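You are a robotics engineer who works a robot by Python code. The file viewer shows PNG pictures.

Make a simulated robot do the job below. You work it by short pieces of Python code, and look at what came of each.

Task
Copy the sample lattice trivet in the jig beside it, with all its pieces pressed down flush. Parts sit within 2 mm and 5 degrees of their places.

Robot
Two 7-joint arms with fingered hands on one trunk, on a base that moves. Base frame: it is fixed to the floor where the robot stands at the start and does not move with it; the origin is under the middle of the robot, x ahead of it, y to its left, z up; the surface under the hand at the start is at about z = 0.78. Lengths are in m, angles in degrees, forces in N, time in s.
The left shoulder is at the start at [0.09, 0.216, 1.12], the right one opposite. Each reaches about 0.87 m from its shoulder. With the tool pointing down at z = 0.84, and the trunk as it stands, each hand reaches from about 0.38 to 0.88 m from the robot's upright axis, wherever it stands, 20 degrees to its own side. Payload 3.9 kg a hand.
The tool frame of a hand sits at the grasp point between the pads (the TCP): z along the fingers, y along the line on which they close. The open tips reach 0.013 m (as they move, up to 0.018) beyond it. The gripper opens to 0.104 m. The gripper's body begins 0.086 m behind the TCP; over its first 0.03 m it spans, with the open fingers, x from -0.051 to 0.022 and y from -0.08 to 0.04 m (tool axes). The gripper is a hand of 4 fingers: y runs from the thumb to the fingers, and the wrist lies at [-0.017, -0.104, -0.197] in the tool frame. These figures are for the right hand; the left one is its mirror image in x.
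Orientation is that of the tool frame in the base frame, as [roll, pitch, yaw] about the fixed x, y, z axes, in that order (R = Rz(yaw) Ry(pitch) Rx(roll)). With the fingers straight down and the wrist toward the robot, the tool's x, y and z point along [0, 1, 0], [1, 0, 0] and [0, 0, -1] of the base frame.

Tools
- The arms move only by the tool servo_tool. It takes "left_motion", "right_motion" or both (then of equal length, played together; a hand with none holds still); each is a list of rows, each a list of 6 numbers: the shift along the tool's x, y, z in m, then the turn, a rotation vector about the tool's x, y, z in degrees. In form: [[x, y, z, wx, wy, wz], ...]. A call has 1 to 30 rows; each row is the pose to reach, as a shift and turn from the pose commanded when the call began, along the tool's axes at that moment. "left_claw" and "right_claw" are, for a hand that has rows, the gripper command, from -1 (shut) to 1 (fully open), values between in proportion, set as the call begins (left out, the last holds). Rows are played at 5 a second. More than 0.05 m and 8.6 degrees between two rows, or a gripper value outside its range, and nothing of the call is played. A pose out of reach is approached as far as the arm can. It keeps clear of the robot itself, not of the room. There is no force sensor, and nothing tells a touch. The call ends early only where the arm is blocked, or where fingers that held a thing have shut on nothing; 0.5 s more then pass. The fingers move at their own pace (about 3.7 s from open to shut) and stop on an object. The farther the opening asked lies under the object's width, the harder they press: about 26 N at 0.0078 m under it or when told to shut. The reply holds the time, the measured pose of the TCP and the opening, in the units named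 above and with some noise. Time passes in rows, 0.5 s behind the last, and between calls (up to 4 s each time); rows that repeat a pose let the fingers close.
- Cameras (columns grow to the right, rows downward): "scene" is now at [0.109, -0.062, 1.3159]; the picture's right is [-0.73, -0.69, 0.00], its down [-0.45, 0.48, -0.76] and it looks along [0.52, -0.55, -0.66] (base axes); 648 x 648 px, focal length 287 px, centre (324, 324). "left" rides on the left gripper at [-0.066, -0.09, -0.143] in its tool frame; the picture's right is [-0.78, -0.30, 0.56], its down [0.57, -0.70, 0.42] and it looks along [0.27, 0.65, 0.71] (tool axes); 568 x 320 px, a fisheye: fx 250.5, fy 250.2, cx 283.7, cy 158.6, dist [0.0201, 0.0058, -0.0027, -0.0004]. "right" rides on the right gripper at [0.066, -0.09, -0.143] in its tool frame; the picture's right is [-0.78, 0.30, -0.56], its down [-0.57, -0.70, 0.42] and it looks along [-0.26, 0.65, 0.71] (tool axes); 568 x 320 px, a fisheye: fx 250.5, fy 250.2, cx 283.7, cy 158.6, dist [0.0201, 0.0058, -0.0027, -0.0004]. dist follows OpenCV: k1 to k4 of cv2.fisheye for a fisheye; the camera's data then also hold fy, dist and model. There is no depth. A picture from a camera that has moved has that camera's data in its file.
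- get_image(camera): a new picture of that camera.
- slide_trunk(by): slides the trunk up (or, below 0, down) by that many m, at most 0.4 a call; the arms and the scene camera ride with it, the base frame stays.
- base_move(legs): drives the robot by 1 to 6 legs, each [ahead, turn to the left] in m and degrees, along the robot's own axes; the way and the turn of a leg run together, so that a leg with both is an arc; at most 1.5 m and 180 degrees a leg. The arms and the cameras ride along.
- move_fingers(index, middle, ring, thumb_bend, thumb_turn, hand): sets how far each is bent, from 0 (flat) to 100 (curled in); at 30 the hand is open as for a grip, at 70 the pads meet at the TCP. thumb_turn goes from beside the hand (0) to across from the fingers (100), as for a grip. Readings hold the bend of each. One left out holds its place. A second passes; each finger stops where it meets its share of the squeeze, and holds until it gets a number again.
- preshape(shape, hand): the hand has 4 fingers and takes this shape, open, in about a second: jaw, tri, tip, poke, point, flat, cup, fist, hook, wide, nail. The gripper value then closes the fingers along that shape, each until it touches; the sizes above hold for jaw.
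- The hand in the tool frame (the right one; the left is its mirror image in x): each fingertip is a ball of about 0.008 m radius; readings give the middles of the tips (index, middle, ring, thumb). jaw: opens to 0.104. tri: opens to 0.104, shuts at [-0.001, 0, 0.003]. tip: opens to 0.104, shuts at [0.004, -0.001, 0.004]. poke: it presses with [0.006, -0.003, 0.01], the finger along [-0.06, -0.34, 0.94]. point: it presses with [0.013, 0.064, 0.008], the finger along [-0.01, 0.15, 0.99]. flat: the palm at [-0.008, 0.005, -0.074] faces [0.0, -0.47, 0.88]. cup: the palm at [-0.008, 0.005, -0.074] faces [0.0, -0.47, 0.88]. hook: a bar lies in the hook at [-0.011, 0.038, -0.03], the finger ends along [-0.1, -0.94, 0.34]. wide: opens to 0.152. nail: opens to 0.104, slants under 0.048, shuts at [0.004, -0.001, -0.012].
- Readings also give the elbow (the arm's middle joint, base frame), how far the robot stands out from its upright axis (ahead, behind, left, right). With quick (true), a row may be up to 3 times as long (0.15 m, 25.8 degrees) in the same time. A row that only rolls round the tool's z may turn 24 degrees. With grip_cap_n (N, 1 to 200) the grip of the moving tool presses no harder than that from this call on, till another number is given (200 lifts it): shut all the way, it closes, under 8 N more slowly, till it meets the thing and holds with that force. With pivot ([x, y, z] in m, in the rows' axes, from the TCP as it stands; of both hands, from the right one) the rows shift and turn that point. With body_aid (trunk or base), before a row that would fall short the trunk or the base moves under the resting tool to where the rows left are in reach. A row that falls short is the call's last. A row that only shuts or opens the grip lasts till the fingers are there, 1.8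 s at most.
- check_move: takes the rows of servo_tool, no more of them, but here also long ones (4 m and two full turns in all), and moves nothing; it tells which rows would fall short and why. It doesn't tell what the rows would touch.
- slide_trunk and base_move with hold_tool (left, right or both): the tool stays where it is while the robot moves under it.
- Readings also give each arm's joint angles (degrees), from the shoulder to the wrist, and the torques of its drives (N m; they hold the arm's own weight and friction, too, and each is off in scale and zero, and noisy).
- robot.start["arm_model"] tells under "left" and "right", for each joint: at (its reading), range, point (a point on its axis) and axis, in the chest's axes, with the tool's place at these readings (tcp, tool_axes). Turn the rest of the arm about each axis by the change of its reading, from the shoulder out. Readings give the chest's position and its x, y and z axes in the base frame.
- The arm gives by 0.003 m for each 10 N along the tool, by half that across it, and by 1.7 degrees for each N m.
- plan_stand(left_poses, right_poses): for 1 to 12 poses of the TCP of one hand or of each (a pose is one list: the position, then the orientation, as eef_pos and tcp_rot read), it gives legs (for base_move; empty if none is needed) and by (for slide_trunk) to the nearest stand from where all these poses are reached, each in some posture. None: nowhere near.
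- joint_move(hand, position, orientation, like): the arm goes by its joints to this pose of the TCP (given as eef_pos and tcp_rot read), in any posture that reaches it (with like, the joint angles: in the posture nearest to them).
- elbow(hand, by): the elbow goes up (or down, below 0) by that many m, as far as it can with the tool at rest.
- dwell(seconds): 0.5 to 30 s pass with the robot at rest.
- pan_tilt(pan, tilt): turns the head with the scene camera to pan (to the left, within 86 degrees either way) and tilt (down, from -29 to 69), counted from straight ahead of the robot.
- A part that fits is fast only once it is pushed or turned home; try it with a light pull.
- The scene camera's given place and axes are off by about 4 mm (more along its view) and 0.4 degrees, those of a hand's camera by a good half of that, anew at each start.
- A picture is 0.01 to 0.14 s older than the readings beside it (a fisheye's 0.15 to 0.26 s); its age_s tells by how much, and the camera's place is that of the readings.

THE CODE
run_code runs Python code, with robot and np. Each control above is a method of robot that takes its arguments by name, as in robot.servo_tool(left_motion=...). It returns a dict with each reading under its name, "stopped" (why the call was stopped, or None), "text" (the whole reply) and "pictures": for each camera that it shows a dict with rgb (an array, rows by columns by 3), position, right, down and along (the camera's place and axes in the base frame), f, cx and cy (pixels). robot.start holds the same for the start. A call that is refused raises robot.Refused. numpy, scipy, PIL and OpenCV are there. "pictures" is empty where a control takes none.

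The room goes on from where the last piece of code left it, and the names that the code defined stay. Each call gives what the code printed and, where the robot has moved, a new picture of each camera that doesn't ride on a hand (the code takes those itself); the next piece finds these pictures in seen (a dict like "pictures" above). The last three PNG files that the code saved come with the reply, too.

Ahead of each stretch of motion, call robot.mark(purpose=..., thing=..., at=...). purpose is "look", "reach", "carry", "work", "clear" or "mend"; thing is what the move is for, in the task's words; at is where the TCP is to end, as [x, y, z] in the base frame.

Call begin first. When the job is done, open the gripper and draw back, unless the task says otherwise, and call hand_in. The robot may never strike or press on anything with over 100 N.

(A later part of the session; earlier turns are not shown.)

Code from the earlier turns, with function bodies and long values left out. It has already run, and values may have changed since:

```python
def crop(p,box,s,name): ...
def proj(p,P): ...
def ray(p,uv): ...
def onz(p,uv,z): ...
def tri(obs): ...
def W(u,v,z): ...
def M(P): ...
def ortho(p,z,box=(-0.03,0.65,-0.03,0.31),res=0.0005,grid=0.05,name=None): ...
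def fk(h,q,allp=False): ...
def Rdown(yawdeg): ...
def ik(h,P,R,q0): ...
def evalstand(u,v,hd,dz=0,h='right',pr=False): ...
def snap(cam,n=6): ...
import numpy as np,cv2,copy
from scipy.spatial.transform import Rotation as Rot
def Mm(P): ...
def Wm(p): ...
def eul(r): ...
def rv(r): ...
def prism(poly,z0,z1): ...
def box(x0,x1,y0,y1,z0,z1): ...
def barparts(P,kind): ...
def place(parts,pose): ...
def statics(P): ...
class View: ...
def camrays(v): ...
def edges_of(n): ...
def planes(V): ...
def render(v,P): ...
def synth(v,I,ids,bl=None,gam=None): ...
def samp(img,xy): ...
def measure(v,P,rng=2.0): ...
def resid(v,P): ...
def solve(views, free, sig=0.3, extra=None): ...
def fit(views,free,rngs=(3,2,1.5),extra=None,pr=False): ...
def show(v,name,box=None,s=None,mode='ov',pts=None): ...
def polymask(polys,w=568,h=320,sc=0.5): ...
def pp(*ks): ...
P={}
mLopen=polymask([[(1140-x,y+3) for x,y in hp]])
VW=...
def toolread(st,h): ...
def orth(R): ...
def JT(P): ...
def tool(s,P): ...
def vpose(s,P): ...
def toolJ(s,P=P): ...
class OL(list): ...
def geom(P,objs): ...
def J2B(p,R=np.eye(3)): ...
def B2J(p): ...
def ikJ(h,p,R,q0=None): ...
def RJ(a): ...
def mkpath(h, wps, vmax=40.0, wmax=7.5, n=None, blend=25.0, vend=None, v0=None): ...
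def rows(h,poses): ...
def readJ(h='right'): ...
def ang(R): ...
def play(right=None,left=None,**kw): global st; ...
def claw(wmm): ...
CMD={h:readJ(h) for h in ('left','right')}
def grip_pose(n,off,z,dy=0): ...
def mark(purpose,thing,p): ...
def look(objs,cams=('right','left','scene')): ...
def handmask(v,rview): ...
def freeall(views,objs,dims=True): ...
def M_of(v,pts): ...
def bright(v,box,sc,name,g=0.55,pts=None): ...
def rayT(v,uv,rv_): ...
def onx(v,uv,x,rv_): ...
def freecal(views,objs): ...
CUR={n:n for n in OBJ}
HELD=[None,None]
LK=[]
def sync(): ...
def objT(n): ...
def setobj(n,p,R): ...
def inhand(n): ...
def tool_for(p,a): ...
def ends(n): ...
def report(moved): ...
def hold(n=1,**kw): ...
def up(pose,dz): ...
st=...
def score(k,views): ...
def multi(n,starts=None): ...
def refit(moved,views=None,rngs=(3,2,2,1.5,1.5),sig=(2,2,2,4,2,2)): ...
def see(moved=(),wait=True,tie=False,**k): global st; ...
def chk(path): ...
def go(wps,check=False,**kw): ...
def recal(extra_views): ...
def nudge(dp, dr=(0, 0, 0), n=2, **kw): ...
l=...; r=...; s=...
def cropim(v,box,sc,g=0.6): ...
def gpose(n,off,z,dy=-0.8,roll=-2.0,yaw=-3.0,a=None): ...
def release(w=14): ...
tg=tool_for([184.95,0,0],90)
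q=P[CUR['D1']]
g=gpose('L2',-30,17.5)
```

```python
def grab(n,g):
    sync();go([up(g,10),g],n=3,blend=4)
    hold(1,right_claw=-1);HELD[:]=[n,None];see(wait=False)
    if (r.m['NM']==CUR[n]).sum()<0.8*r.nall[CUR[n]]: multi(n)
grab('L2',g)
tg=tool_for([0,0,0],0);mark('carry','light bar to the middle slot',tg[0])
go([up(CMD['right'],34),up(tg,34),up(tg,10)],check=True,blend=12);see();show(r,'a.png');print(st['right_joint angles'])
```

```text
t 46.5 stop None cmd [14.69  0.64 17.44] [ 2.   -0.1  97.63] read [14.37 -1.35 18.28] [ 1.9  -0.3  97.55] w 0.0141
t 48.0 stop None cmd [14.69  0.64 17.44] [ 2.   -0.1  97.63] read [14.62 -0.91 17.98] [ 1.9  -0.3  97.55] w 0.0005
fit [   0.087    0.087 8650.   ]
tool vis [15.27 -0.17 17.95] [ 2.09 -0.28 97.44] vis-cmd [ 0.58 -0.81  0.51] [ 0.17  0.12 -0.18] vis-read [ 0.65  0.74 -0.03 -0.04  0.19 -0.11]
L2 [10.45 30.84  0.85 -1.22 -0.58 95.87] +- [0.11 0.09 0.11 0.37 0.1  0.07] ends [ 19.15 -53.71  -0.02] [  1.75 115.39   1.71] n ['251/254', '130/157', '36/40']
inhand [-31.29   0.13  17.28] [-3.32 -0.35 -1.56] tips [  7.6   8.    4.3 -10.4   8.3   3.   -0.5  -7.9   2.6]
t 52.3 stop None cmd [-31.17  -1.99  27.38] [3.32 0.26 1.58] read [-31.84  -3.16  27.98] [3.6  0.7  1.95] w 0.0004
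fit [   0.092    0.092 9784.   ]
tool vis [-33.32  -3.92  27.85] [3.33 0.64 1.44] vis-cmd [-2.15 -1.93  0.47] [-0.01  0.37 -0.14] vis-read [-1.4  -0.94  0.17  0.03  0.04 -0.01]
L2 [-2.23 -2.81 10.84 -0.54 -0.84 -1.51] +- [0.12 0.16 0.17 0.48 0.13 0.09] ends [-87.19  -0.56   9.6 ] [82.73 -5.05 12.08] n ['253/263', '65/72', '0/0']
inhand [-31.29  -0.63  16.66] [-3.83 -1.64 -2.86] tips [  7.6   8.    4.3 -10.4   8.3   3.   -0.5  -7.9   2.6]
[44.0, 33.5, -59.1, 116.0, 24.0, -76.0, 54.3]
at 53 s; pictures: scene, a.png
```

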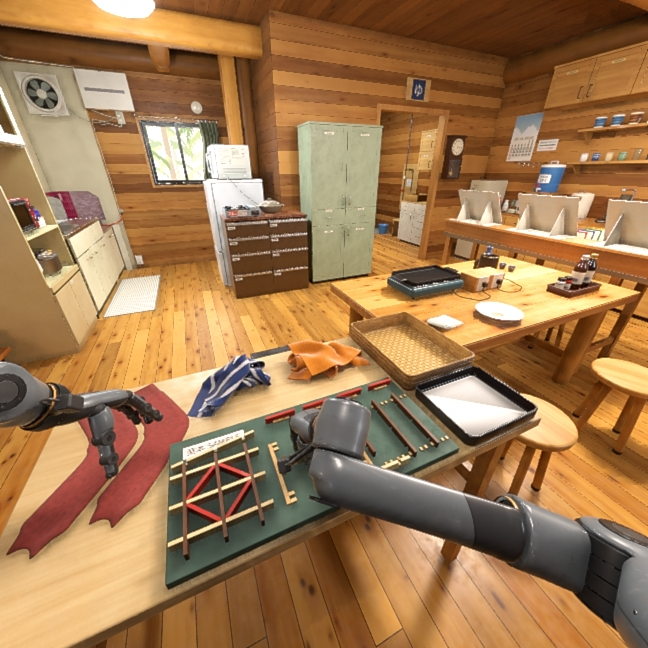

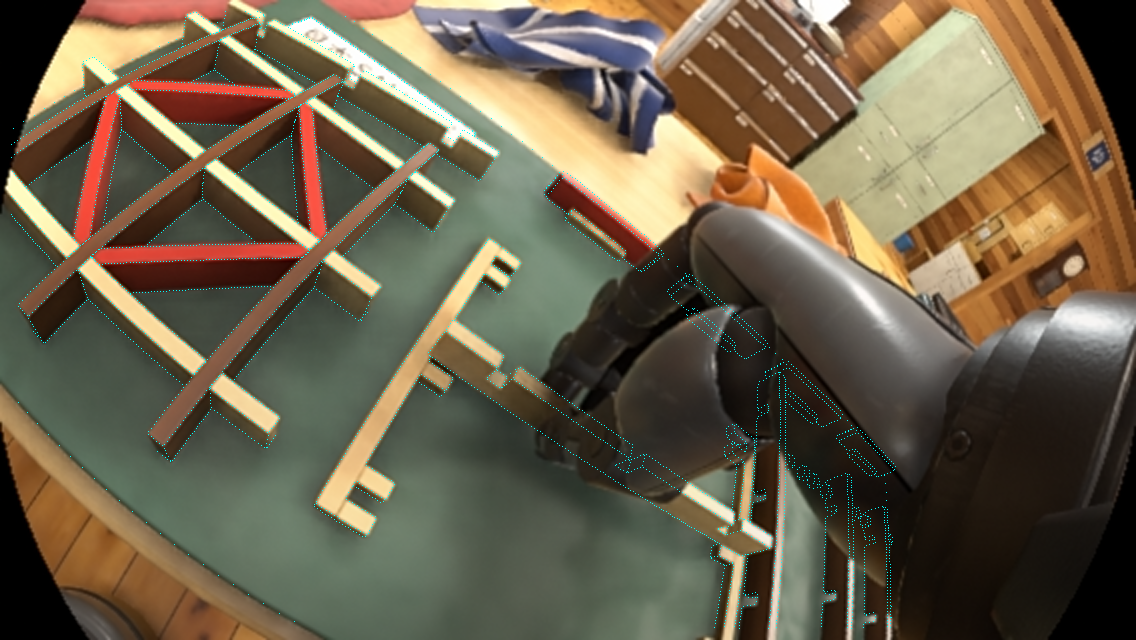

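```python
print([k[0].name for k in LK])
CALV=[VW[n] for n in ['r8','r9','r11','r12','l11','r20','l20','r22','s22','l22','r23']]+[r,l]
recal(CALV);refit(['L2'],rngs=(1.5,1.5));report(['L2']);show(l,'a.png',(400,20,560,180));show(r,'b.png',(190,120,400,320))
```

```text
['r8', 'r9', 'r11', 'r12', 'r13', 'r14', 'r15', 'r16', 'r17', 'r18', 'r19', 'r20', 'r21', 'r22', 'r23', 'r24', 'r25']
[    0.08      0.079 49196.   ]
[    0.078     0.078 49170.   ]
jig [283.46  99.4  796.17  -0.21] +- [0.3  0.26 1.02 0.05]
bar [170.     6.    18.    60.     6.35   9.  ] +- [0.19 0.03 0.05 0.06 0.05 0.17]
red [76.02  2.79  6.  ] +- [0.14 0.07 0.06]
mat [-291.57  291.55 -104.81  164.03   16.51] +- [0.07 0.14 0.06 0.1  0.21]
comb [85.52  7.29 11.38  6.46  6.83  5.81 69.87] +- [0.03 0.04 0.06 0.04 0.06 0.04 0.06]
pegs [124.96  29.99   0.06  75.06   5.12   7.67   7.47   5.84] +- [0.06 0.02 0.07 0.06 0.06 0.06 0.08 0.07]
hold [-44.86  94.91 134.93  39.59   7.12   5.06   5.77] +- [0.14 0.12 0.61 0.24 1.22 0.1  0.09]
label [-265.22 -134.78  110.    140.45] +- [0.08 0.14 0.07 0.06]
sample [-200.    0.    0.] +- [0.18 0.07 0.  ]
c_right [ 1.72  0.01  1.66 -0.01 -0.34  0.47] +- [0.3  0.3  1.03 0.04 0.04 0.04]
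c_left [ 0.39  0.7  -1.52  0.1   0.08 -0.07] +- [0.42 0.48 1.02 0.04 0.05 0.05]
S0 [ 0.06  0.38  0.21  0.    0.01 -0.02]
S1 [-0.02 -0.15 -0.09 -0.01 -0.    0.01]
R0 [ 0.52  1.02 -0.01  0.02 -0.08 -0.09]
R1 [ 0.01 -0.26  0.33  0.    0.06  0.04]
L0 [-0.34 -0.38 -0.44 -0.03  0.07 -0.01]
L1 [-0.3   0.22 -0.19 -0.01  0.11 -0.14]
r8 [ 0.07 -1.01 -0.07 -0.04  0.01 -0.04]
r9 [-0.67  0.02 -0.88 -0.05 -0.03  0.09]
r11 [-0.2  -0.27  0.05 -0.01 -0.04 -0.  ]
r12 [ 0.43 -0.54 -0.82 -0.03  0.07  0.04]
l11 [ 0.13  0.02  0.22 -0.02 -0.05  0.05]
r20 [ 0.12  0.5  -0.56  0.07  0.01 -0.01]
l20 [ 0.17 -0.01  0.27 -0.02 -0.04  0.04]
r22 [-0.7   0.56  1.29  0.03  0.03 -0.04]
s22 [-0.08 -0.17 -0.21 -0.   -0.    0.01]
l22 [ 0.15  0.01  0.19 -0.   -0.04  0.04]
r23 [ 1.14  0.45  0.49 -0.01 -0.03 -0.  ]
r25 [-0.67 -0.37  0.02  0.01  0.03 -0.  ]
l25 [ 0.18 -0.03  0.21 -0.02 -0.04  0.04]
tool vis [-33.3   -3.1   27.85] [3.32 0.63 1.51] vis-cmd [-2.13 -1.12  0.46] [-0.02  0.37 -0.06] vis-read [-0.67 -0.37  0.02  0.01  0.03 -0.  ]
L2 [-2.22 -2.82 10.88 -0.52 -0.85 -1.52] +- [0.12 0.16 0.17 0.48 0.13 0.09] ends [-87.19  -0.57   9.62] [82.74 -5.07 12.14] n ['252/262', '64/72', '0/0']
inhand [-31.26  -1.5   16.57] [-3.8  -1.65 -2.94] tips [  7.6   8.    4.3 -10.4   8.3   3.   -0.5  -7.9   2.6]
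at 53 s; pictures: a.png, b.png
```

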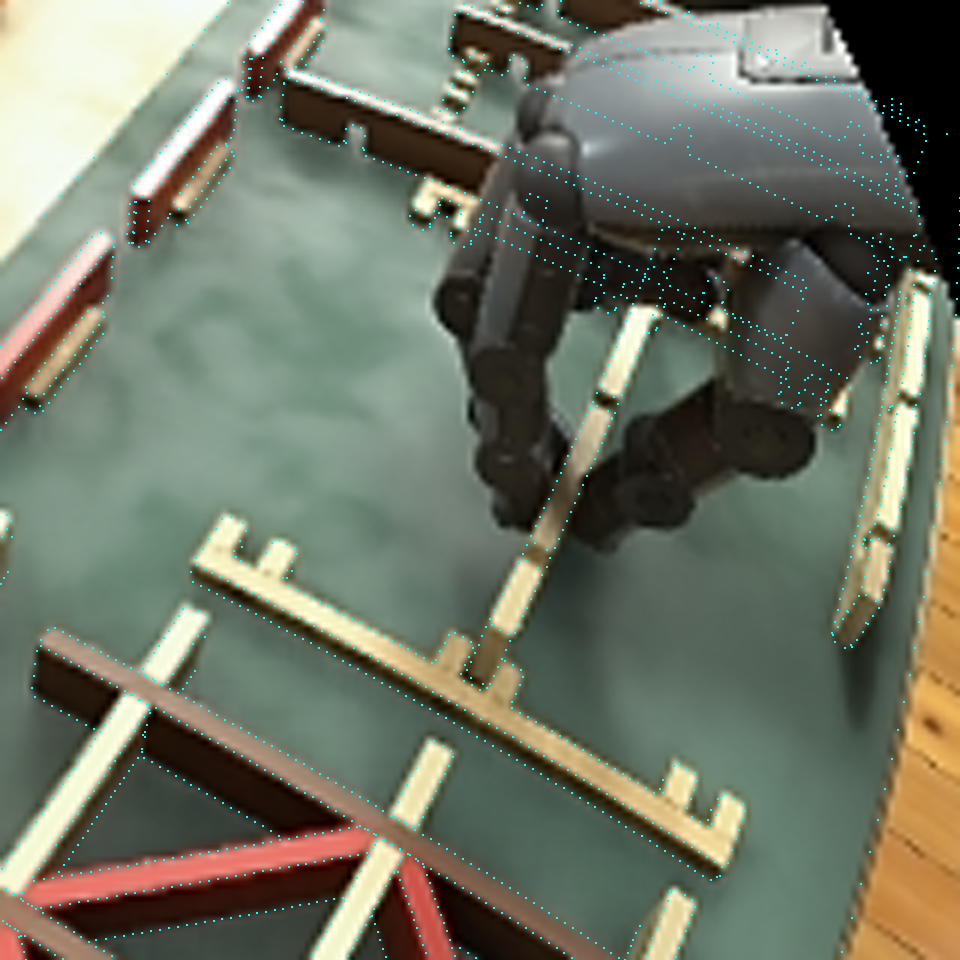

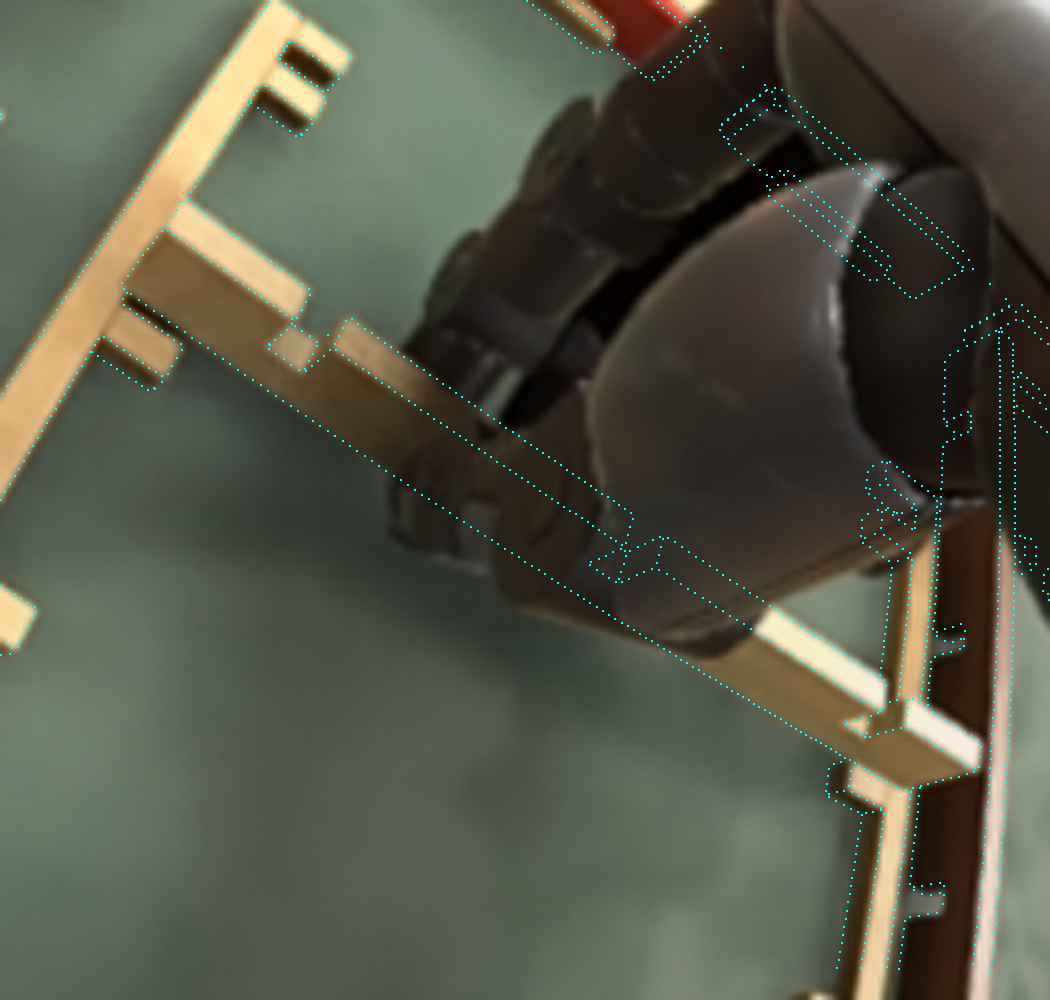

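```python
CAPS=[([8,11,3],[8,25,-6],9),([8,25,-6],[10,33,-32],10),([10,33,-32],[12,18,-80],12),([-11,11,3],[-11,26,-6],9),([-11,26,-6],[-11,36,-32],10),([-11,36,-32],[-11,20,-80],12),([-30,-5,-60],[-33,20,-42],10),([-33,20,-42],[-33,12,-85],12),
 ([0,-10,3],[0,-21,-12],9),([0,-21,-12],[0,-33,-42],10),([0,-33,-42],[0,-28,-90],16)]+[([x,12,-88],[x,-45,-135],17) for x in (8,-12,-33)]+[([-15,-55,-145],[-17,-104,-197],40),([66,-90,-143],[-10,-70,-150],18)]
def remask():
    l.mask=mLopen;s.mask=np.ones((648,648),bool);handmask(l,r);handmask(s,r)
remask();refit(['L2'],rngs=(1.5,1.5));report(['L2'])
def align(p,a,gain=1.0,n=2,rollgain=0.0,**kw):
    # move the held part by what separates it from (p, a)
    q,R=objT(HELD[0]);Rt=eul([0,0,a]) if np.isscalar(a) else a
    w=Rot.from_matrix(Rt@R.T).as_rotvec(degrees=True);w-=Rt[:,0]*(w@Rt[:,0])*(1-rollgain)
    d=np.array(p,float)-q;d[:2]*=gain;nudge(d,w*gain,n=n,**kw)
align([0,0,9],0,n=3,rollgain=0.5);see()
```

```text
tool vis [-33.3   -3.1   27.85] [3.32 0.63 1.51] vis-cmd [-2.13 -1.12  0.46] [-0.02  0.37 -0.06] vis-read [-0.67 -0.37  0.02  0.02  0.03 -0.  ]
L2 [-2.23 -2.82 10.87 -0.52 -0.84 -1.51] +- [0.12 0.16 0.17 0.48 0.12 0.09] ends [-87.19  -0.57   9.62] [82.74 -5.06 12.12] n ['252/262', '71/85', '0/1']
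inhand [-31.26  -1.49  16.58] [-3.8  -1.65 -2.94] tips [  7.6   8.    4.3 -10.4   8.3   3.   -0.5  -7.9   2.6]
t 53.7 stop None cmd [-28.68  -0.07  25.96] [3.62 1.09 3.1 ] read [-28.99  -0.08  26.53] [3.8  1.3  3.11] w 0.0004
fit [   0.088    0.087 9854.   ]
tool vis [-29.73  -1.01  26.61] [3.59 1.16 3.12] vis-cmd [-1.05 -0.94  0.65] [-0.04  0.07  0.02] vis-read [-0.65 -0.9   0.18 -0.1  -0.15  0.  ]
L2 [ 1.11  0.1   9.41 -0.48 -0.29  0.08] +- [0.12 0.18 0.17 0.52 0.13 0.09] ends [-83.89  -0.02   8.97] [86.11  0.22  9.84] n ['245/263', '62/82', '0/1']
inhand [-31.19  -1.6   16.51] [-4.01 -1.63 -2.94] tips [  7.6   8.    4.3 -10.4   8.3   3.   -0.5  -7.9   2.6]
at 54 s; pictures: scene
```

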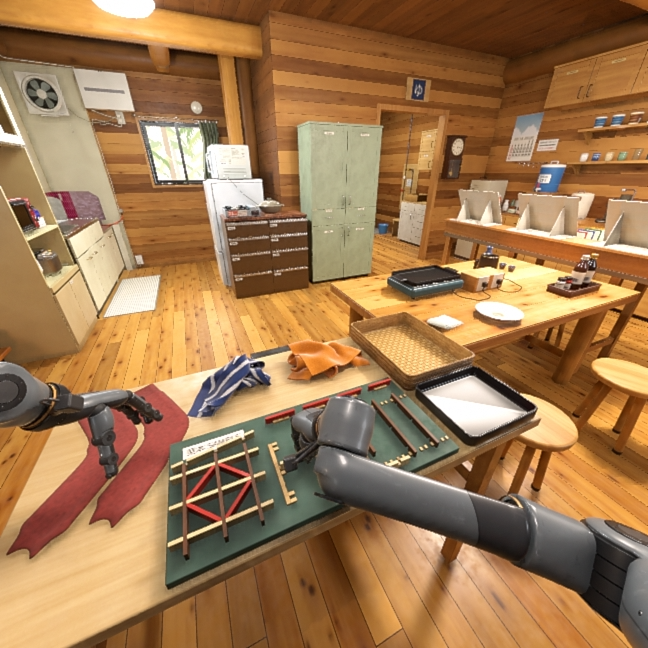

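```python
align([0,0,7.5],0,gain=0.65);see()
```

```text
t 54.9 stop None cmd [-29.34  -0.11  24.16] [3.64 1.28 3.05] read [-30.64   0.74  23.03] [3.7  1.3  3.11] w 0.0004
fit [   0.087    0.087 9902.   ]
tool vis [-30.78  -0.26  24.17] [3.59 1.16 3.12] vis-cmd [-1.44 -0.14  0.01] [-0.04 -0.12  0.07] vis-read [-0.1  -1.09  0.94 -0.1  -0.14  0.01]
L2 [-0.02  0.78  7.04 -0.57 -0.26  0.1 ] +- [0.12 0.17 0.17 0.53 0.12 0.09] ends [-85.02   0.63   6.66] [84.98  0.92  7.43] n ['246/261', '69/83', '0/1']
inhand [-31.11  -1.67  16.43] [-4.1  -1.61 -2.93] tips [  7.6   8.    4.3 -10.4   8.3   3.   -0.5  -7.9   2.6]
at 55 s; pictures: scene
```

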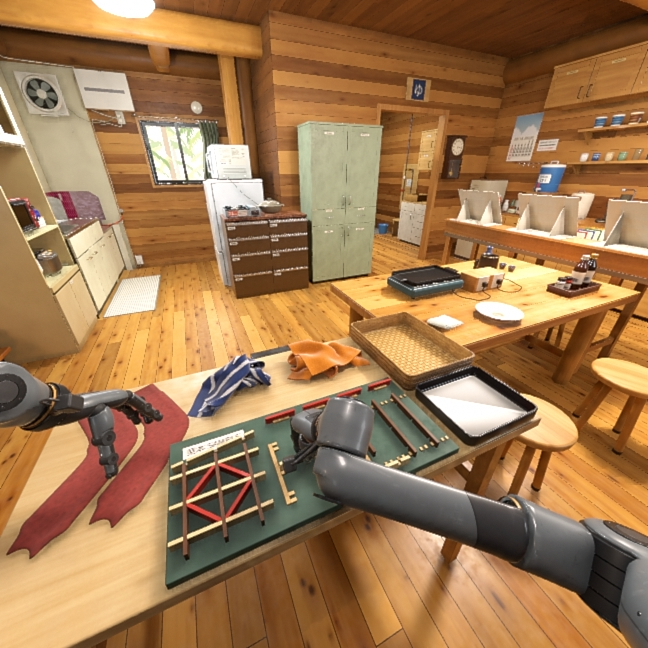

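```python
nudge([0,-0.65,-2.2],[0,0.1,-0.05]);see()
```

```text
t 56.3 stop None cmd [-29.31  -0.73  22.01] [3.64 1.38 3.  ] read [-30.27  -1.39  22.23] [4.1  1.6  3.21] w 0.0004
fit [   0.087    0.087 9956.   ]
tool vis [-30.73  -1.79  22.79] [3.81 1.61 3.13] vis-cmd [-1.42 -1.05  0.78] [0.15 0.24 0.13] vis-read [ 0.14 -1.55  1.26 -0.29 -0.   -0.08]
L2 [-0.11 -0.54  5.21 -0.1   0.53  0.2 ] +- [0.11 0.17 0.16 0.49 0.12 0.09] ends [-85.11  -0.83   5.99] [84.88 -0.24  4.44] n ['239/253', '71/81', '0/0']
inhand [-31.12  -1.53  16.64] [-3.82 -1.28 -2.85] tips [  7.6   8.    4.3 -10.4   8.3   3.   -0.5  -7.9   2.6]
at 57 s; pictures: scene
```

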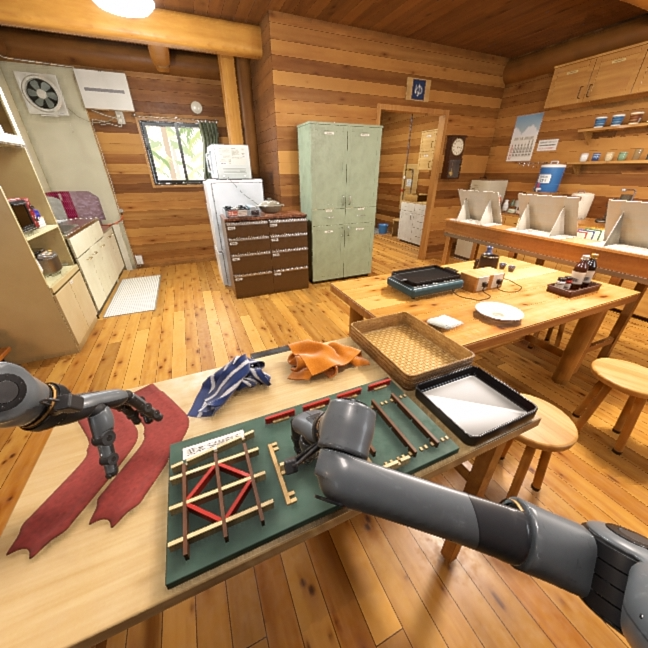

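```python
nudge([0,0.45,-0.5],[0,0,-0.15]);see()
```

```text
t 57.6 stop None cmd [-29.31  -0.2   21.51] [3.64 1.38 2.85] read [-30.82  -1.63  21.83] [3.9  1.6  3.11] w 0.0006
fit [   0.087    0.087 9960.   ]
tool vis [-30.87  -1.4   22.35] [3.82 1.63 3.12] vis-cmd [-1.55 -1.2   0.84] [0.16 0.26 0.27] vis-read [ 0.09  0.17  0.22 -0.19  0.12  0.02]
L2 [-0.54 -0.41  4.57 -0.14  1.04  0.04] +- [0.11 0.17 0.16 0.51 0.12 0.09] ends [-85.52  -0.47   6.11] [84.45 -0.35  3.02] n ['244/257', '69/81', '0/0']
inhand [-30.84  -1.79  16.83] [-3.87 -0.79 -3.04] tips [  7.6   8.    4.3 -10.4   8.3   3.    0.5  -7.9   3.2]
at 58 s; pictures: scene
```

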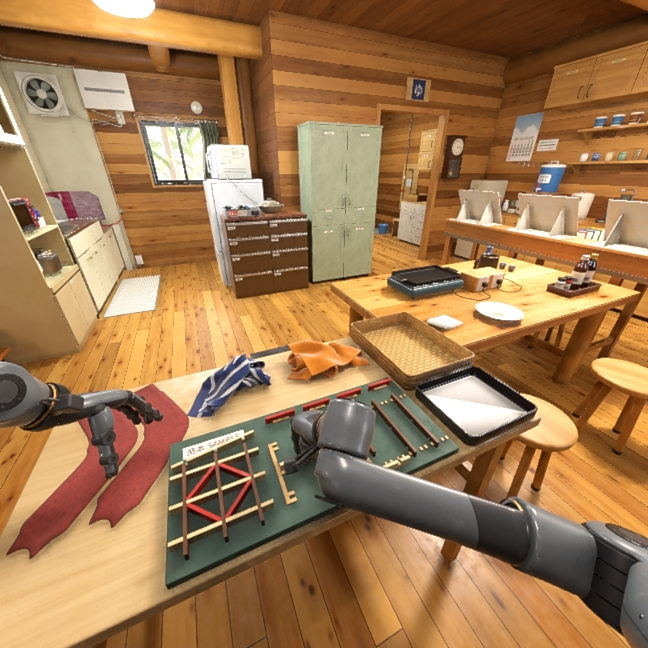

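```python
nudge([0.45,0.45,-0.2],[0,-0.3,-0.1]);see()
```

```text
t 58.8 stop None cmd [-28.96   0.3   21.15] [3.63 1.08 2.75] read [-30.86  -1.53  21.43] [3.6  1.2  2.61] w 0.0006
fit [   0.086    0.086 9940.   ]
tool vis [-30.8   -1.3   21.88] [3.58 1.23 2.66] vis-cmd [-1.84 -1.6   0.73] [-0.05  0.15 -0.09] vis-read [ 0.07  0.23  0.25 -0.02  0.03  0.04]
L2 [-0.47 -0.45  3.77 -0.5   1.58 -0.01] +- [0.11 0.19 0.17 0.57 0.12 0.09] ends [-85.44  -0.44   6.12] [84.5  -0.46  1.43] n ['231/250', '68/78', '0/0']
inhand [-30.71  -1.64  17.38] [-4.02  0.19 -2.68] tips [  7.6   8.    4.3 -10.4   8.3   3.    0.5  -7.9   3.2]
at 59 s; pictures: scene
```

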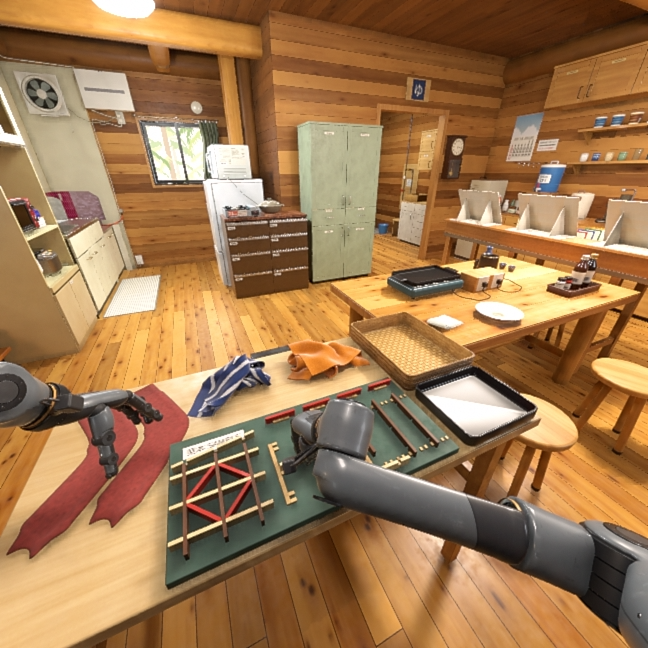

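```python
nudge([0.6,0.6,0.5]);see();bright(r,(200,140,270,210),12,'a.png',g=0.8)
```

```text
t 59.9 stop None cmd [-28.36   0.9   21.65] [3.63 1.08 2.75] read [-29.81  -1.19  21.93] [3.6  1.3  2.71] w 0.0006
fit [   0.089    0.089 9968.   ]
tool vis [-30.13  -0.73  21.87] [3.56 1.19 2.67] vis-cmd [-1.77 -1.63  0.22] [-0.07  0.11 -0.07] vis-read [ 0.53 -0.26 -0.56 -0.14 -0.01  0.06]
L2 [ 0.27 -0.03  4.35 -0.52  0.52 -0.22] +- [0.12 0.18 0.17 0.54 0.12 0.09] ends [-84.72   0.3    5.12] [85.27 -0.36  3.57] n ['238/252', '69/82', '0/0']
inhand [-30.76  -1.77  16.81] [-4.01 -0.85 -2.85] tips [  7.6   8.    4.3 -10.4   8.3   3.    0.5  -7.9   3.2]
at 60 s; pictures: scene, a.png
```

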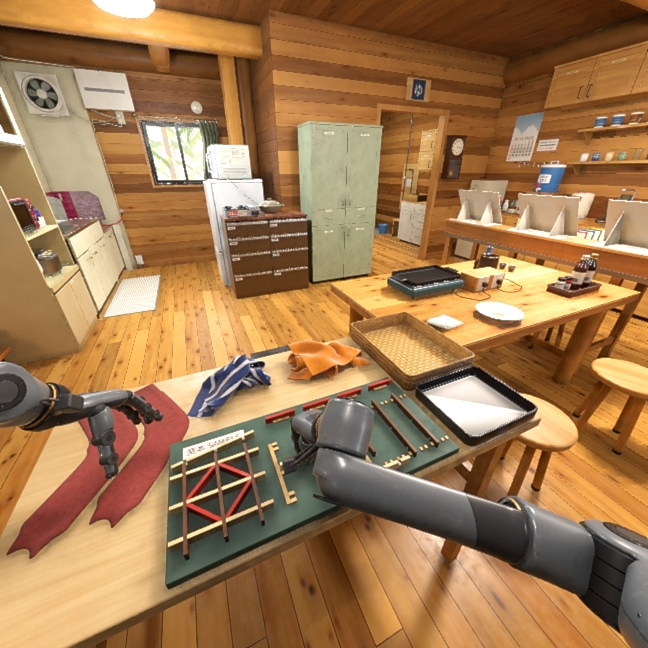

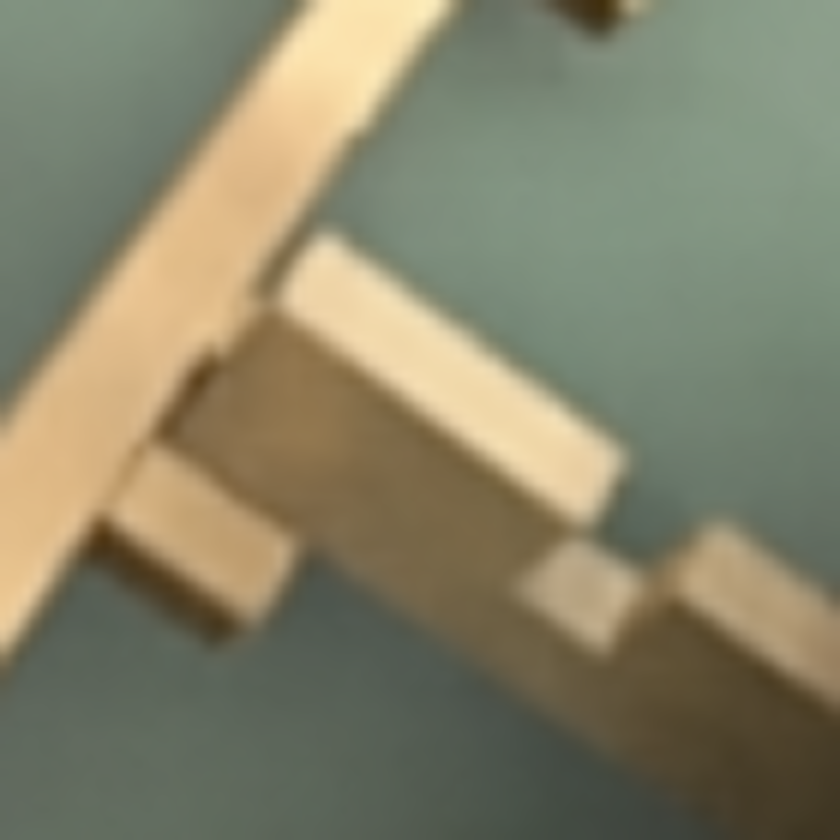

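```python
nudge([-0.9,-0.6,-4.4],[0.3,-0.5,0.2],n=3);see()
```

```text
t 61.3 stop None cmd [-29.41   0.1   16.98] [3.9  0.56 2.95] read [-30.37  -0.67  16.63] [4.3  1.   3.01] w 0.0005
fit [   0.087    0.087 9994.   ]
tool vis [-30.86  -1.4   17.42] [4.05 0.96 3.14] vis-cmd [-1.45 -1.5   0.44] [0.13 0.4  0.19] vis-read [-0.31 -0.66  0.89 -0.24 -0.15  0.03]
L2 [-0.16 -0.32  0.38  0.35 -0.28 -0.05] +- [0.11 0.25 0.16 0.77 0.13 0.09] ends [-85.15  -0.24  -0.04] [84.84 -0.4   0.79] n ['204/241', '68/73', '0/0']
inhand [-31.    -1.77  16.45] [-3.64 -1.46 -3.1 ] tips [  7.6   8.    4.3 -10.4   8.3   3.    0.5  -7.9   3.2]
at 62 s; pictures: scene
```

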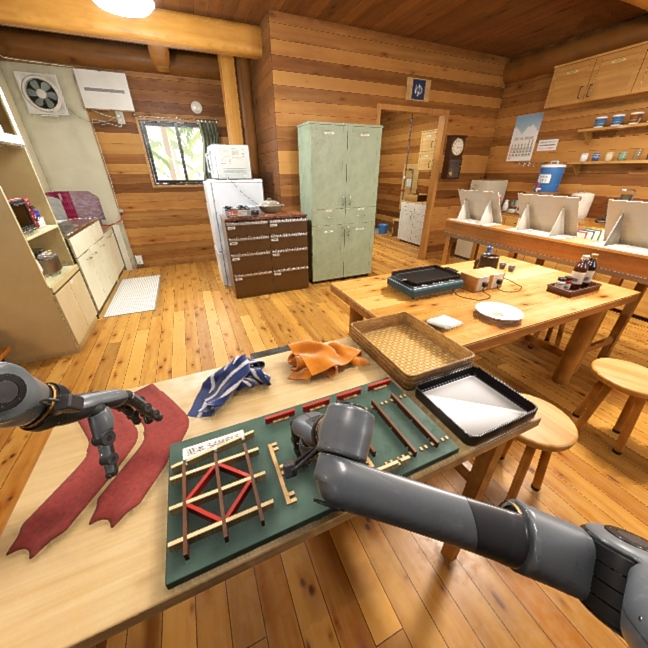

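```python
nudge([-0.7,-0.25,-0.2],n=1)
mark('clear','middle light bar',up(CMD['right'],30)[0]);release();setobj('L2',[-0.4,-0.35,0],np.eye(3))
def flat(names,rngs=(2,1.5,1.5)):
    for n in names: P[CUR[n]][2:5]=0
    refit(names,rngs=rngs,sig=(1,1,0,0,0,1));report(names)
see(wait=False);flat(['L2']);sync()
g=gpose('L3',-30,17.8,dy=-0.5);mark('reach','light bar at the front of the mat',g[0])
go([up(CMD['right'],32),up(g,32),up(g,18)],check=True,blend=12);see();flat(['L2','L3']);print(st['right_joint angles'],st['chest position']);show(r,'a.png')
```

```text
t 62.3 stop None cmd [-30.11  -0.15  16.78] [3.9  0.56 2.95] read [-31.61  -0.55  18.13] [4.3  1.   3.01] w 0.0005
t 63.8 stop None cmd [-30.11  -0.15  16.78] [3.9  0.56 2.95] read [-32.44  -0.9   16.83] [4.3  1.1  3.21] w 0.0144
fit [    0.089     0.089 10004.   ]
tool vis [-32.46  -1.66  17.12] [4.02 0.99 3.18] vis-cmd [-2.35 -1.51  0.34] [0.1  0.43 0.23] vis-read [-0.02 -0.75  0.29 -0.27 -0.13 -0.03]
tool vis [-32.46  -1.62  17.13] [4.01 0.98 3.19] vis-cmd [-2.35 -1.48  0.35] [0.09 0.43 0.24] vis-read [-0.02 -0.72  0.3  -0.28 -0.13 -0.02]
L2 [-0.47 -0.22  0.    0.    0.   -0.03] +- [0.1  0.07 0.   0.   0.   0.05] ends [-85.47  -0.17   0.  ] [84.53 -0.26  0.  ] n ['213/236', '62/73', '0/0']
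t 65.4 stop None cmd [ 50.17 -85.19  35.8 ] [ 2.   -0.1   1.93] read [ 49.53 -85.22  34.93] [ 2.   -0.5   1.61] w 0.0144
fit [   0.079    0.08  9304.   ]
tool vis [ 50.22 -85.76  35.58] [ 1.9  -0.49  1.72] vis-cmd [ 0.05 -0.57 -0.22] [-0.09 -0.38 -0.2 ] vis-read [ 0.82 -0.6   0.24 -0.    0.01  0.01]
tool vis [ 50.21 -85.79  35.57] [ 1.91 -0.49  1.71] vis-cmd [ 0.03 -0.6  -0.23] [-0.08 -0.38 -0.21] vis-read [ 0.8  -0.62  0.24  0.01  0.01  0.  ]
L2 [-0.53 -0.19  0.    0.    0.   -0.  ] +- [0.13 0.08 0.   0.   0.   0.09] ends [-85.53  -0.18   0.  ] [84.47 -0.19  0.  ] n ['269/274', '114/118', '124/137']
L3 [ 80.17 -85.36   0.     0.     0.    -1.13] +- [0.13 0.08 0.   0.   0.   0.06] ends [ -4.81 -83.68   0.  ] [165.15 -87.03   0.  ] n ['223/269', '50/70', '28/33']
[31.5, 53.0, -49.9, 133.7, 29.5, -74.1, 49.5] [0.1308, -0.1422, 1.0946]
at 66 s; pictures: scene, a.png
```

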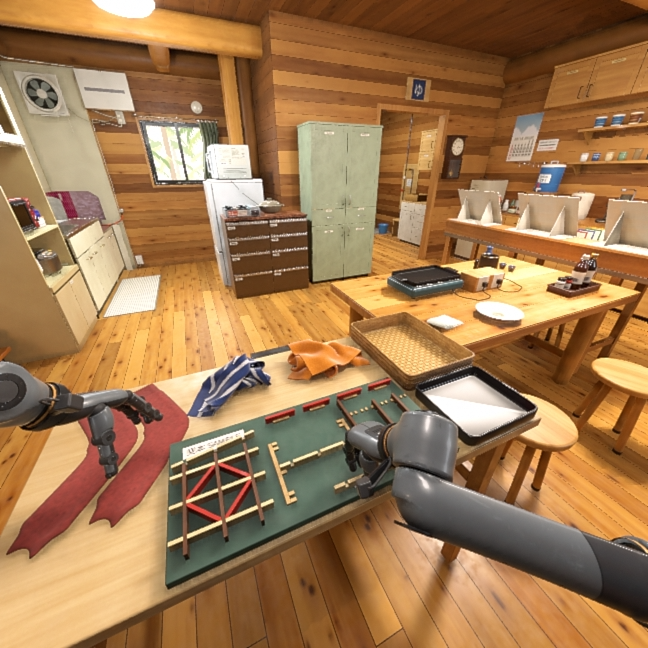

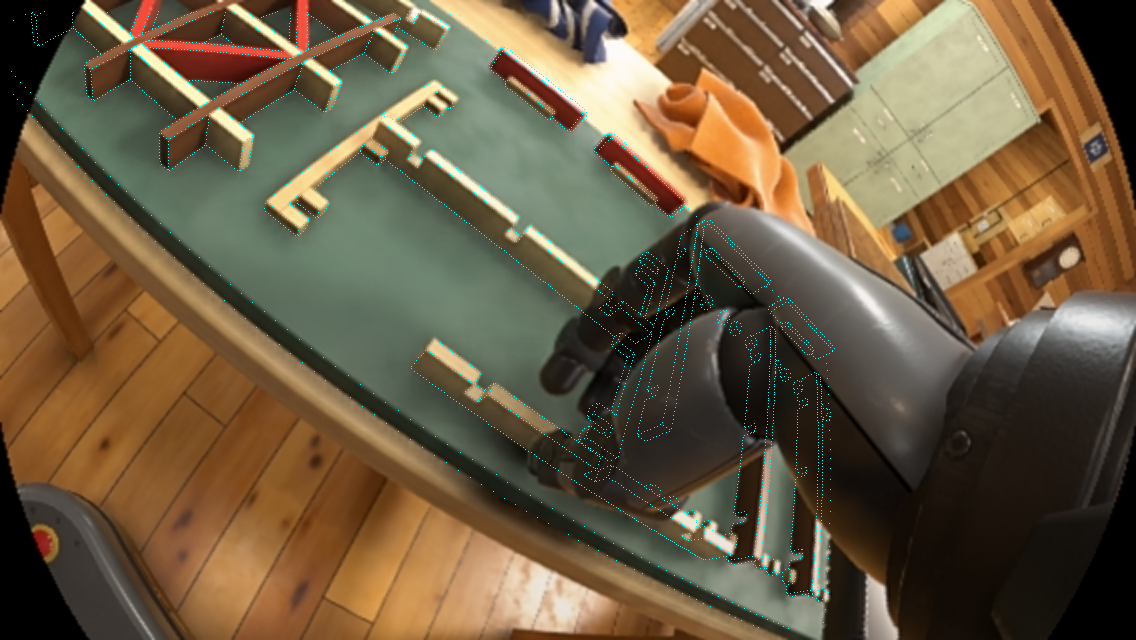

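```python
grab('L3',g)
tg=tool_for([0,-60,0],0);mark('carry','light bar to the near slot',tg[0])
go([up(CMD['right'],22),up(tg,24),up(tg,11)],check=True,blend=10);see()
```

```text
t 66.9 stop None cmd [ 50.17 -85.19  17.8 ] [ 2.   -0.1   1.93] read [ 52.14 -84.97  18.73] [2.2  0.   1.71] w 0.0144
t 68.4 stop None cmd [ 50.17 -85.19  17.8 ] [ 2.   -0.1   1.93] read [ 52.05 -85.01  18.83] [ 2.2  -0.1   1.61] w 0.0009
fit [   0.078    0.079 9081.   ]
tool vis [ 50.77 -85.25  18.78] [ 2.12 -0.03  1.71] vis-cmd [ 0.59 -0.05  0.98] [ 0.12  0.08 -0.22] vis-read [-1.29 -0.23 -0.05 -0.08  0.07  0.1 ]
L3 [ 80.6  -84.77   0.91  -2.54  -0.58  -0.07] +- [0.15 0.24 0.2  0.69 0.14 0.1 ] ends [ -4.4  -84.67   0.05] [165.59 -84.87   1.78] n ['232/262', '36/63', '46/51']
inhand [-29.82  -1.07  17.85] [-4.66 -0.62 -1.75] tips [  7.4   8.3   5.2 -11.3   7.3   2.8  -1.1  -7.9   2.2]
t 69.9 stop None cmd [-29.64 -61.32  29.13] [4.68 0.48 1.8 ] read [-28.92 -59.35  29.73] [4.6  0.6  2.01] w 0.0009
fit [    0.08     0.08 10211.  ]
tool vis [-29.55 -60.41  30.07] [4.59 0.67 2.1 ] vis-cmd [0.1  0.9  0.94] [-0.1   0.19  0.3 ] vis-read [-0.76 -1.01  0.14 -0.21 -0.04 -0.01]
L3 [  0.01 -58.84  11.75   0.43   0.28   0.51] +- [0.12 0.18 0.16 0.53 0.12 0.09] ends [-84.99 -59.59  12.16] [ 85.   -58.08  11.34] n ['239/256', '52/68', '4/4']
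inhand [-29.8   -0.94  17.96] [-4.14 -0.51 -1.55] tips [  7.4   8.3   5.2 -11.3   7.3   2.8  -1.1  -7.9   2.2]
at 70 s; pictures: scene
```

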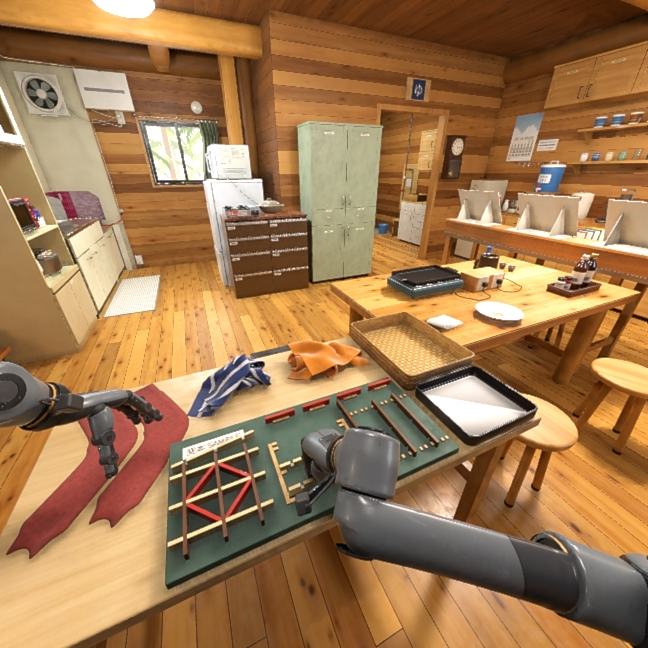

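```python
align([0,-60,8],0,gain=0.8,n=4);see()
```

```text
t 71.4 stop None cmd [-29.73 -62.04  25.26] [4.68 0.25 1.39] read [-29.38 -61.83  26.53] [4.7  0.6  1.51] w 0.0009
fit [    0.082     0.082 10189.   ]
tool vis [-29.65 -62.06  26.46] [4.58 0.65 1.58] vis-cmd [ 0.07 -0.02  1.2 ] [-0.1   0.4   0.19] vis-read [-0.05 -0.24 -0.08 -0.22  0.05 -0.03]
L3 [ -0.1  -60.81   8.11   0.17   0.29   0.01] +- [0.12 0.18 0.16 0.57 0.11 0.09] ends [-85.1  -60.82   8.54] [ 84.89 -60.79   7.68] n ['236/257', '53/68', '3/3']
inhand [-29.78  -1.01  17.99] [-4.39 -0.49 -1.54] tips [  7.4   8.3   5.2 -11.3   7.3   2.8  -1.1  -7.9   2.2]
at 72 s; pictures: scene
```

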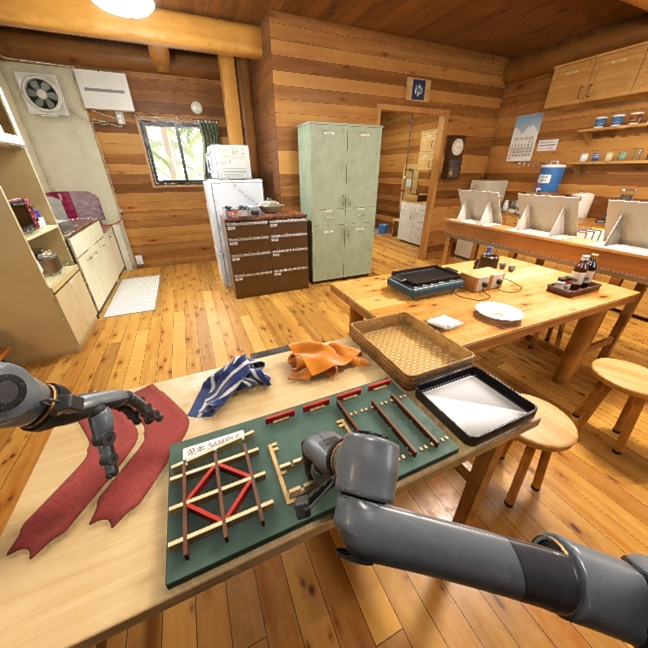

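```python
see();print(P['v_'+s.name],toolJ(l)[0])
for k in LK[-12:]: print(k[0].name,k[0].st['time_s'],k[0].st['right_joint angles'],k[0].st['chest position'],toolJ(k[1])[0].round(2))
```

```text
fit [    0.079     0.079 10192.   ]
tool vis [-29.78 -62.07  26.5 ] [4.59 0.67 1.6 ] vis-cmd [-0.05 -0.03  1.24] [-0.1   0.42  0.21] vis-read [-0.09 -0.22 -0.03 -0.21 -0.03 -0.02]
L3 [ -0.23 -60.81   8.14   0.18   0.32   0.03] +- [0.12 0.18 0.16 0.57 0.12 0.09] ends [-85.23 -60.86   8.62] [ 84.77 -60.76   7.67] n ['237/257', '50/68', '3/3']
inhand [-29.79  -1.    17.99] [-4.39 -0.48 -1.53] tips [  7.4   8.3   5.2 -11.3   7.3   2.8  -1.1  -7.9   2.2]
[-0.04  -0.118 -0.183 -0.008 -0.008  0.016] [-320.459   83.387  115.411]
r27 55.4 [43.6, 34.2, -58.7, 115.4, 25.0, -73.5, 52.5] [0.1313, -0.1404, 1.0964] [-320.48   83.43  115.35]
r28 56.8 [43.0, 34.5, -58.6, 115.8, 24.8, -73.0, 52.6] [0.1313, -0.1404, 1.0964] [-320.47   83.38  115.41]
r29 58.1 [43.0, 34.4, -58.6, 115.6, 24.8, -72.9, 52.6] [0.1312, -0.1404, 1.0964] [-320.48   83.37  115.41]
r30 59.3 [43.2, 34.1, -58.8, 115.4, 24.5, -73.6, 52.9] [0.1312, -0.1403, 1.0964] [-320.47   83.35  115.43]
r31 60.4 [43.3, 34.1, -58.7, 115.3, 24.6, -73.6, 52.8] [0.1313, -0.1403, 1.0964] [-320.73   83.28  115.37]
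r32 61.8 [42.7, 34.2, -59.3, 115.3, 23.5, -72.6, 52.6] [0.1314, -0.1405, 1.0964] [-320.33   83.59  115.35]
r33 63.8 [42.7, 34.0, -59.4, 115.3, 23.4, -72.7, 52.7] [0.1313, -0.1403, 1.0964] [-320.58   83.32  115.4 ]
r34 65.9 [31.5, 53.0, -49.9, 133.7, 29.5, -74.1, 49.5] [0.1308, -0.1422, 1.0946] [-320.4    83.22  115.54]
r35 68.4 [29.7, 52.7, -50.9, 132.4, 27.3, -71.6, 49.4] [0.1306, -0.1422, 1.0946] [-320.4    83.34  115.41]
r36 70.4 [36.5, 39.5, -58.7, 128.5, 19.2, -78.3, 55.7] [0.1306, -0.1422, 1.0946] [-320.48   83.39  115.38]
r37 71.9 [36.5, 39.9, -59.7, 128.4, 18.3, -77.9, 56.9] [0.1298, -0.1409, 1.0961] [-320.38   83.33  115.33]
r38 72.4 [36.5, 39.9, -59.7, 128.4, 18.3, -77.9, 56.9] [0.1298, -0.1409, 1.0961] [-320.46   83.39  115.41]
at 72 s; pictures: scene
```

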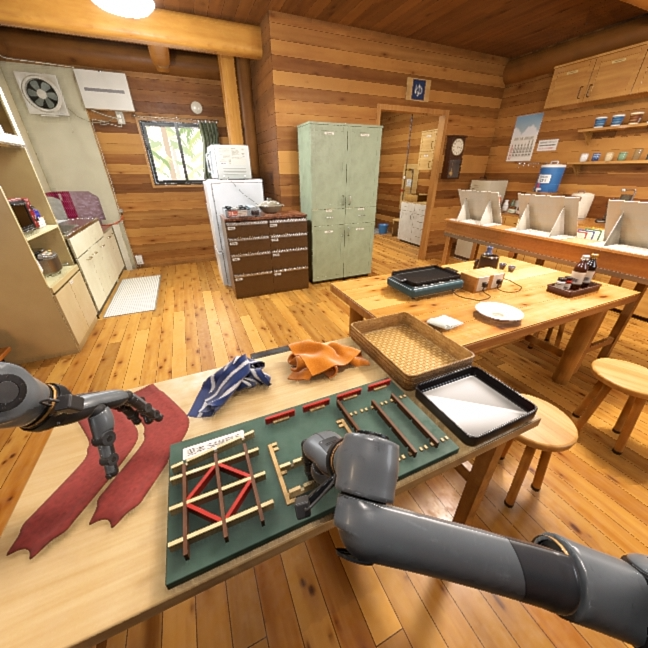

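```python
align([0,-60,7],0,gain=0.7);see()
```

```text
t 73.1 stop None cmd [-29.64 -61.46  24.  ] [4.67 0.03 1.37] read [-28.83 -60.07  25.03] [4.9  0.   1.51] w 0.0009
fit [    0.082     0.082 10174.   ]
tool vis [-29.3  -61.24  24.97] [4.8  0.01 1.61] vis-cmd [0.34 0.22 0.97] [ 0.13 -0.02  0.24] vis-read [-0.46 -0.95  0.03 -0.2   0.    0.1 ]
L3 [  0.48 -59.88   6.93   0.43  -0.34   0.06] +- [0.12 0.19 0.16 0.6  0.11 0.09] ends [-84.52 -59.97   6.43] [ 85.48 -59.8    7.44] n ['241/259', '58/69', '3/3']
inhand [-29.81  -0.99  18.01] [-4.38 -0.48 -1.52] tips [  7.4   8.3   5.2 -11.3   7.3   2.8  -1.1  -7.9   2.2]
at 74 s; pictures: scene
```

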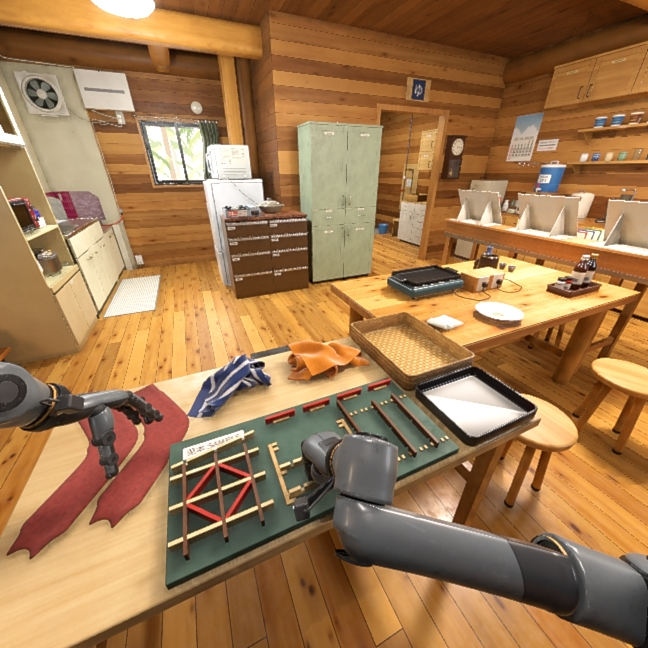

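```python
nudge([-0.35,0,-3.0]);see()
```

```text
t 74.5 stop None cmd [-29.99 -61.46  21.  ] [4.67 0.03 1.37] read [-28.1  -60.74  21.83] [5.   0.   1.51] w 0.0009
fit [    0.081     0.081 10163.   ]
tool vis [-29.67 -61.66  22.23] [4.8  0.   1.62] vis-cmd [ 0.31 -0.19  1.23] [ 0.14 -0.02  0.25] vis-read [-1.4  -1.06  0.6  -0.2  -0.    0.01]
L3 [  0.06 -60.32   4.51   0.69  -0.76  -0.09] +- [0.12 0.19 0.16 0.6  0.12 0.09] ends [-84.93 -60.18   3.39] [ 85.05 -60.46   5.63] n ['242/252', '58/70', '6/6']
inhand [-29.76  -0.99  17.7 ] [-4.12 -0.9  -1.64] tips [  7.4   8.3   5.2 -11.3   7.3   2.8  -0.1  -7.8   2. ]
at 75 s; pictures: scene
```

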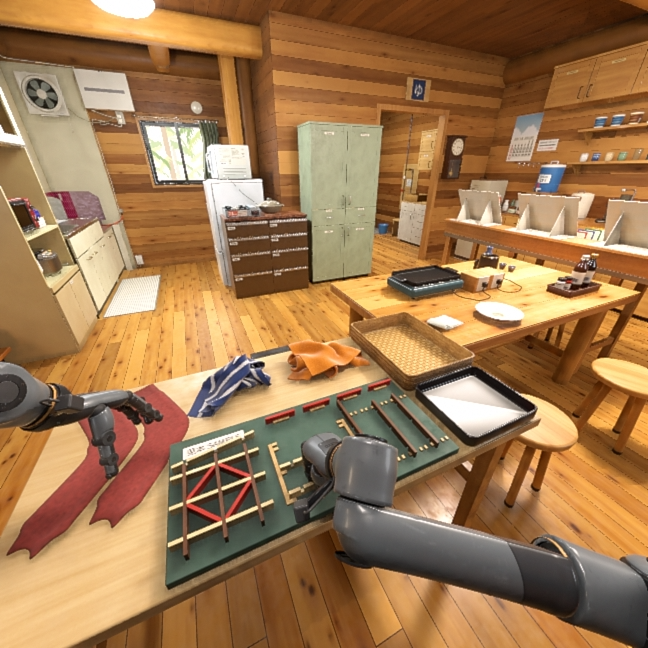

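```python
nudge([-0.1,0.35,-1.2],[0,0.2,0.25]);see()
```

```text
t 75.5 stop None cmd [-30.02 -61.24  19.9 ] [4.67 0.23 1.62] read [-30.13 -60.84  21.03] [5.   0.   1.61] w 0.0009
fit [    0.082     0.082 10163.   ]
tool vis [-29.74 -61.36  21.  ] [ 4.81 -0.    1.64] vis-cmd [ 0.28 -0.12  1.1 ] [ 0.14 -0.23  0.02] vis-read [ 0.39 -0.52  0.07 -0.19 -0.01  0.02]
L3 [  0.15 -60.12   3.56   0.53  -1.29  -0.2 ] +- [0.12 0.19 0.16 0.62 0.12 0.09] ends [-84.83 -59.82   1.65] [ 85.13 -60.41   5.47] n ['237/251', '54/61', '6/6']
inhand [-29.91  -1.07  17.42] [-4.28 -1.44 -1.72] tips [  7.4   8.3   5.2 -11.3   7.3   2.8  -0.1  -7.8   2. ]
at 76 s; pictures: scene
```

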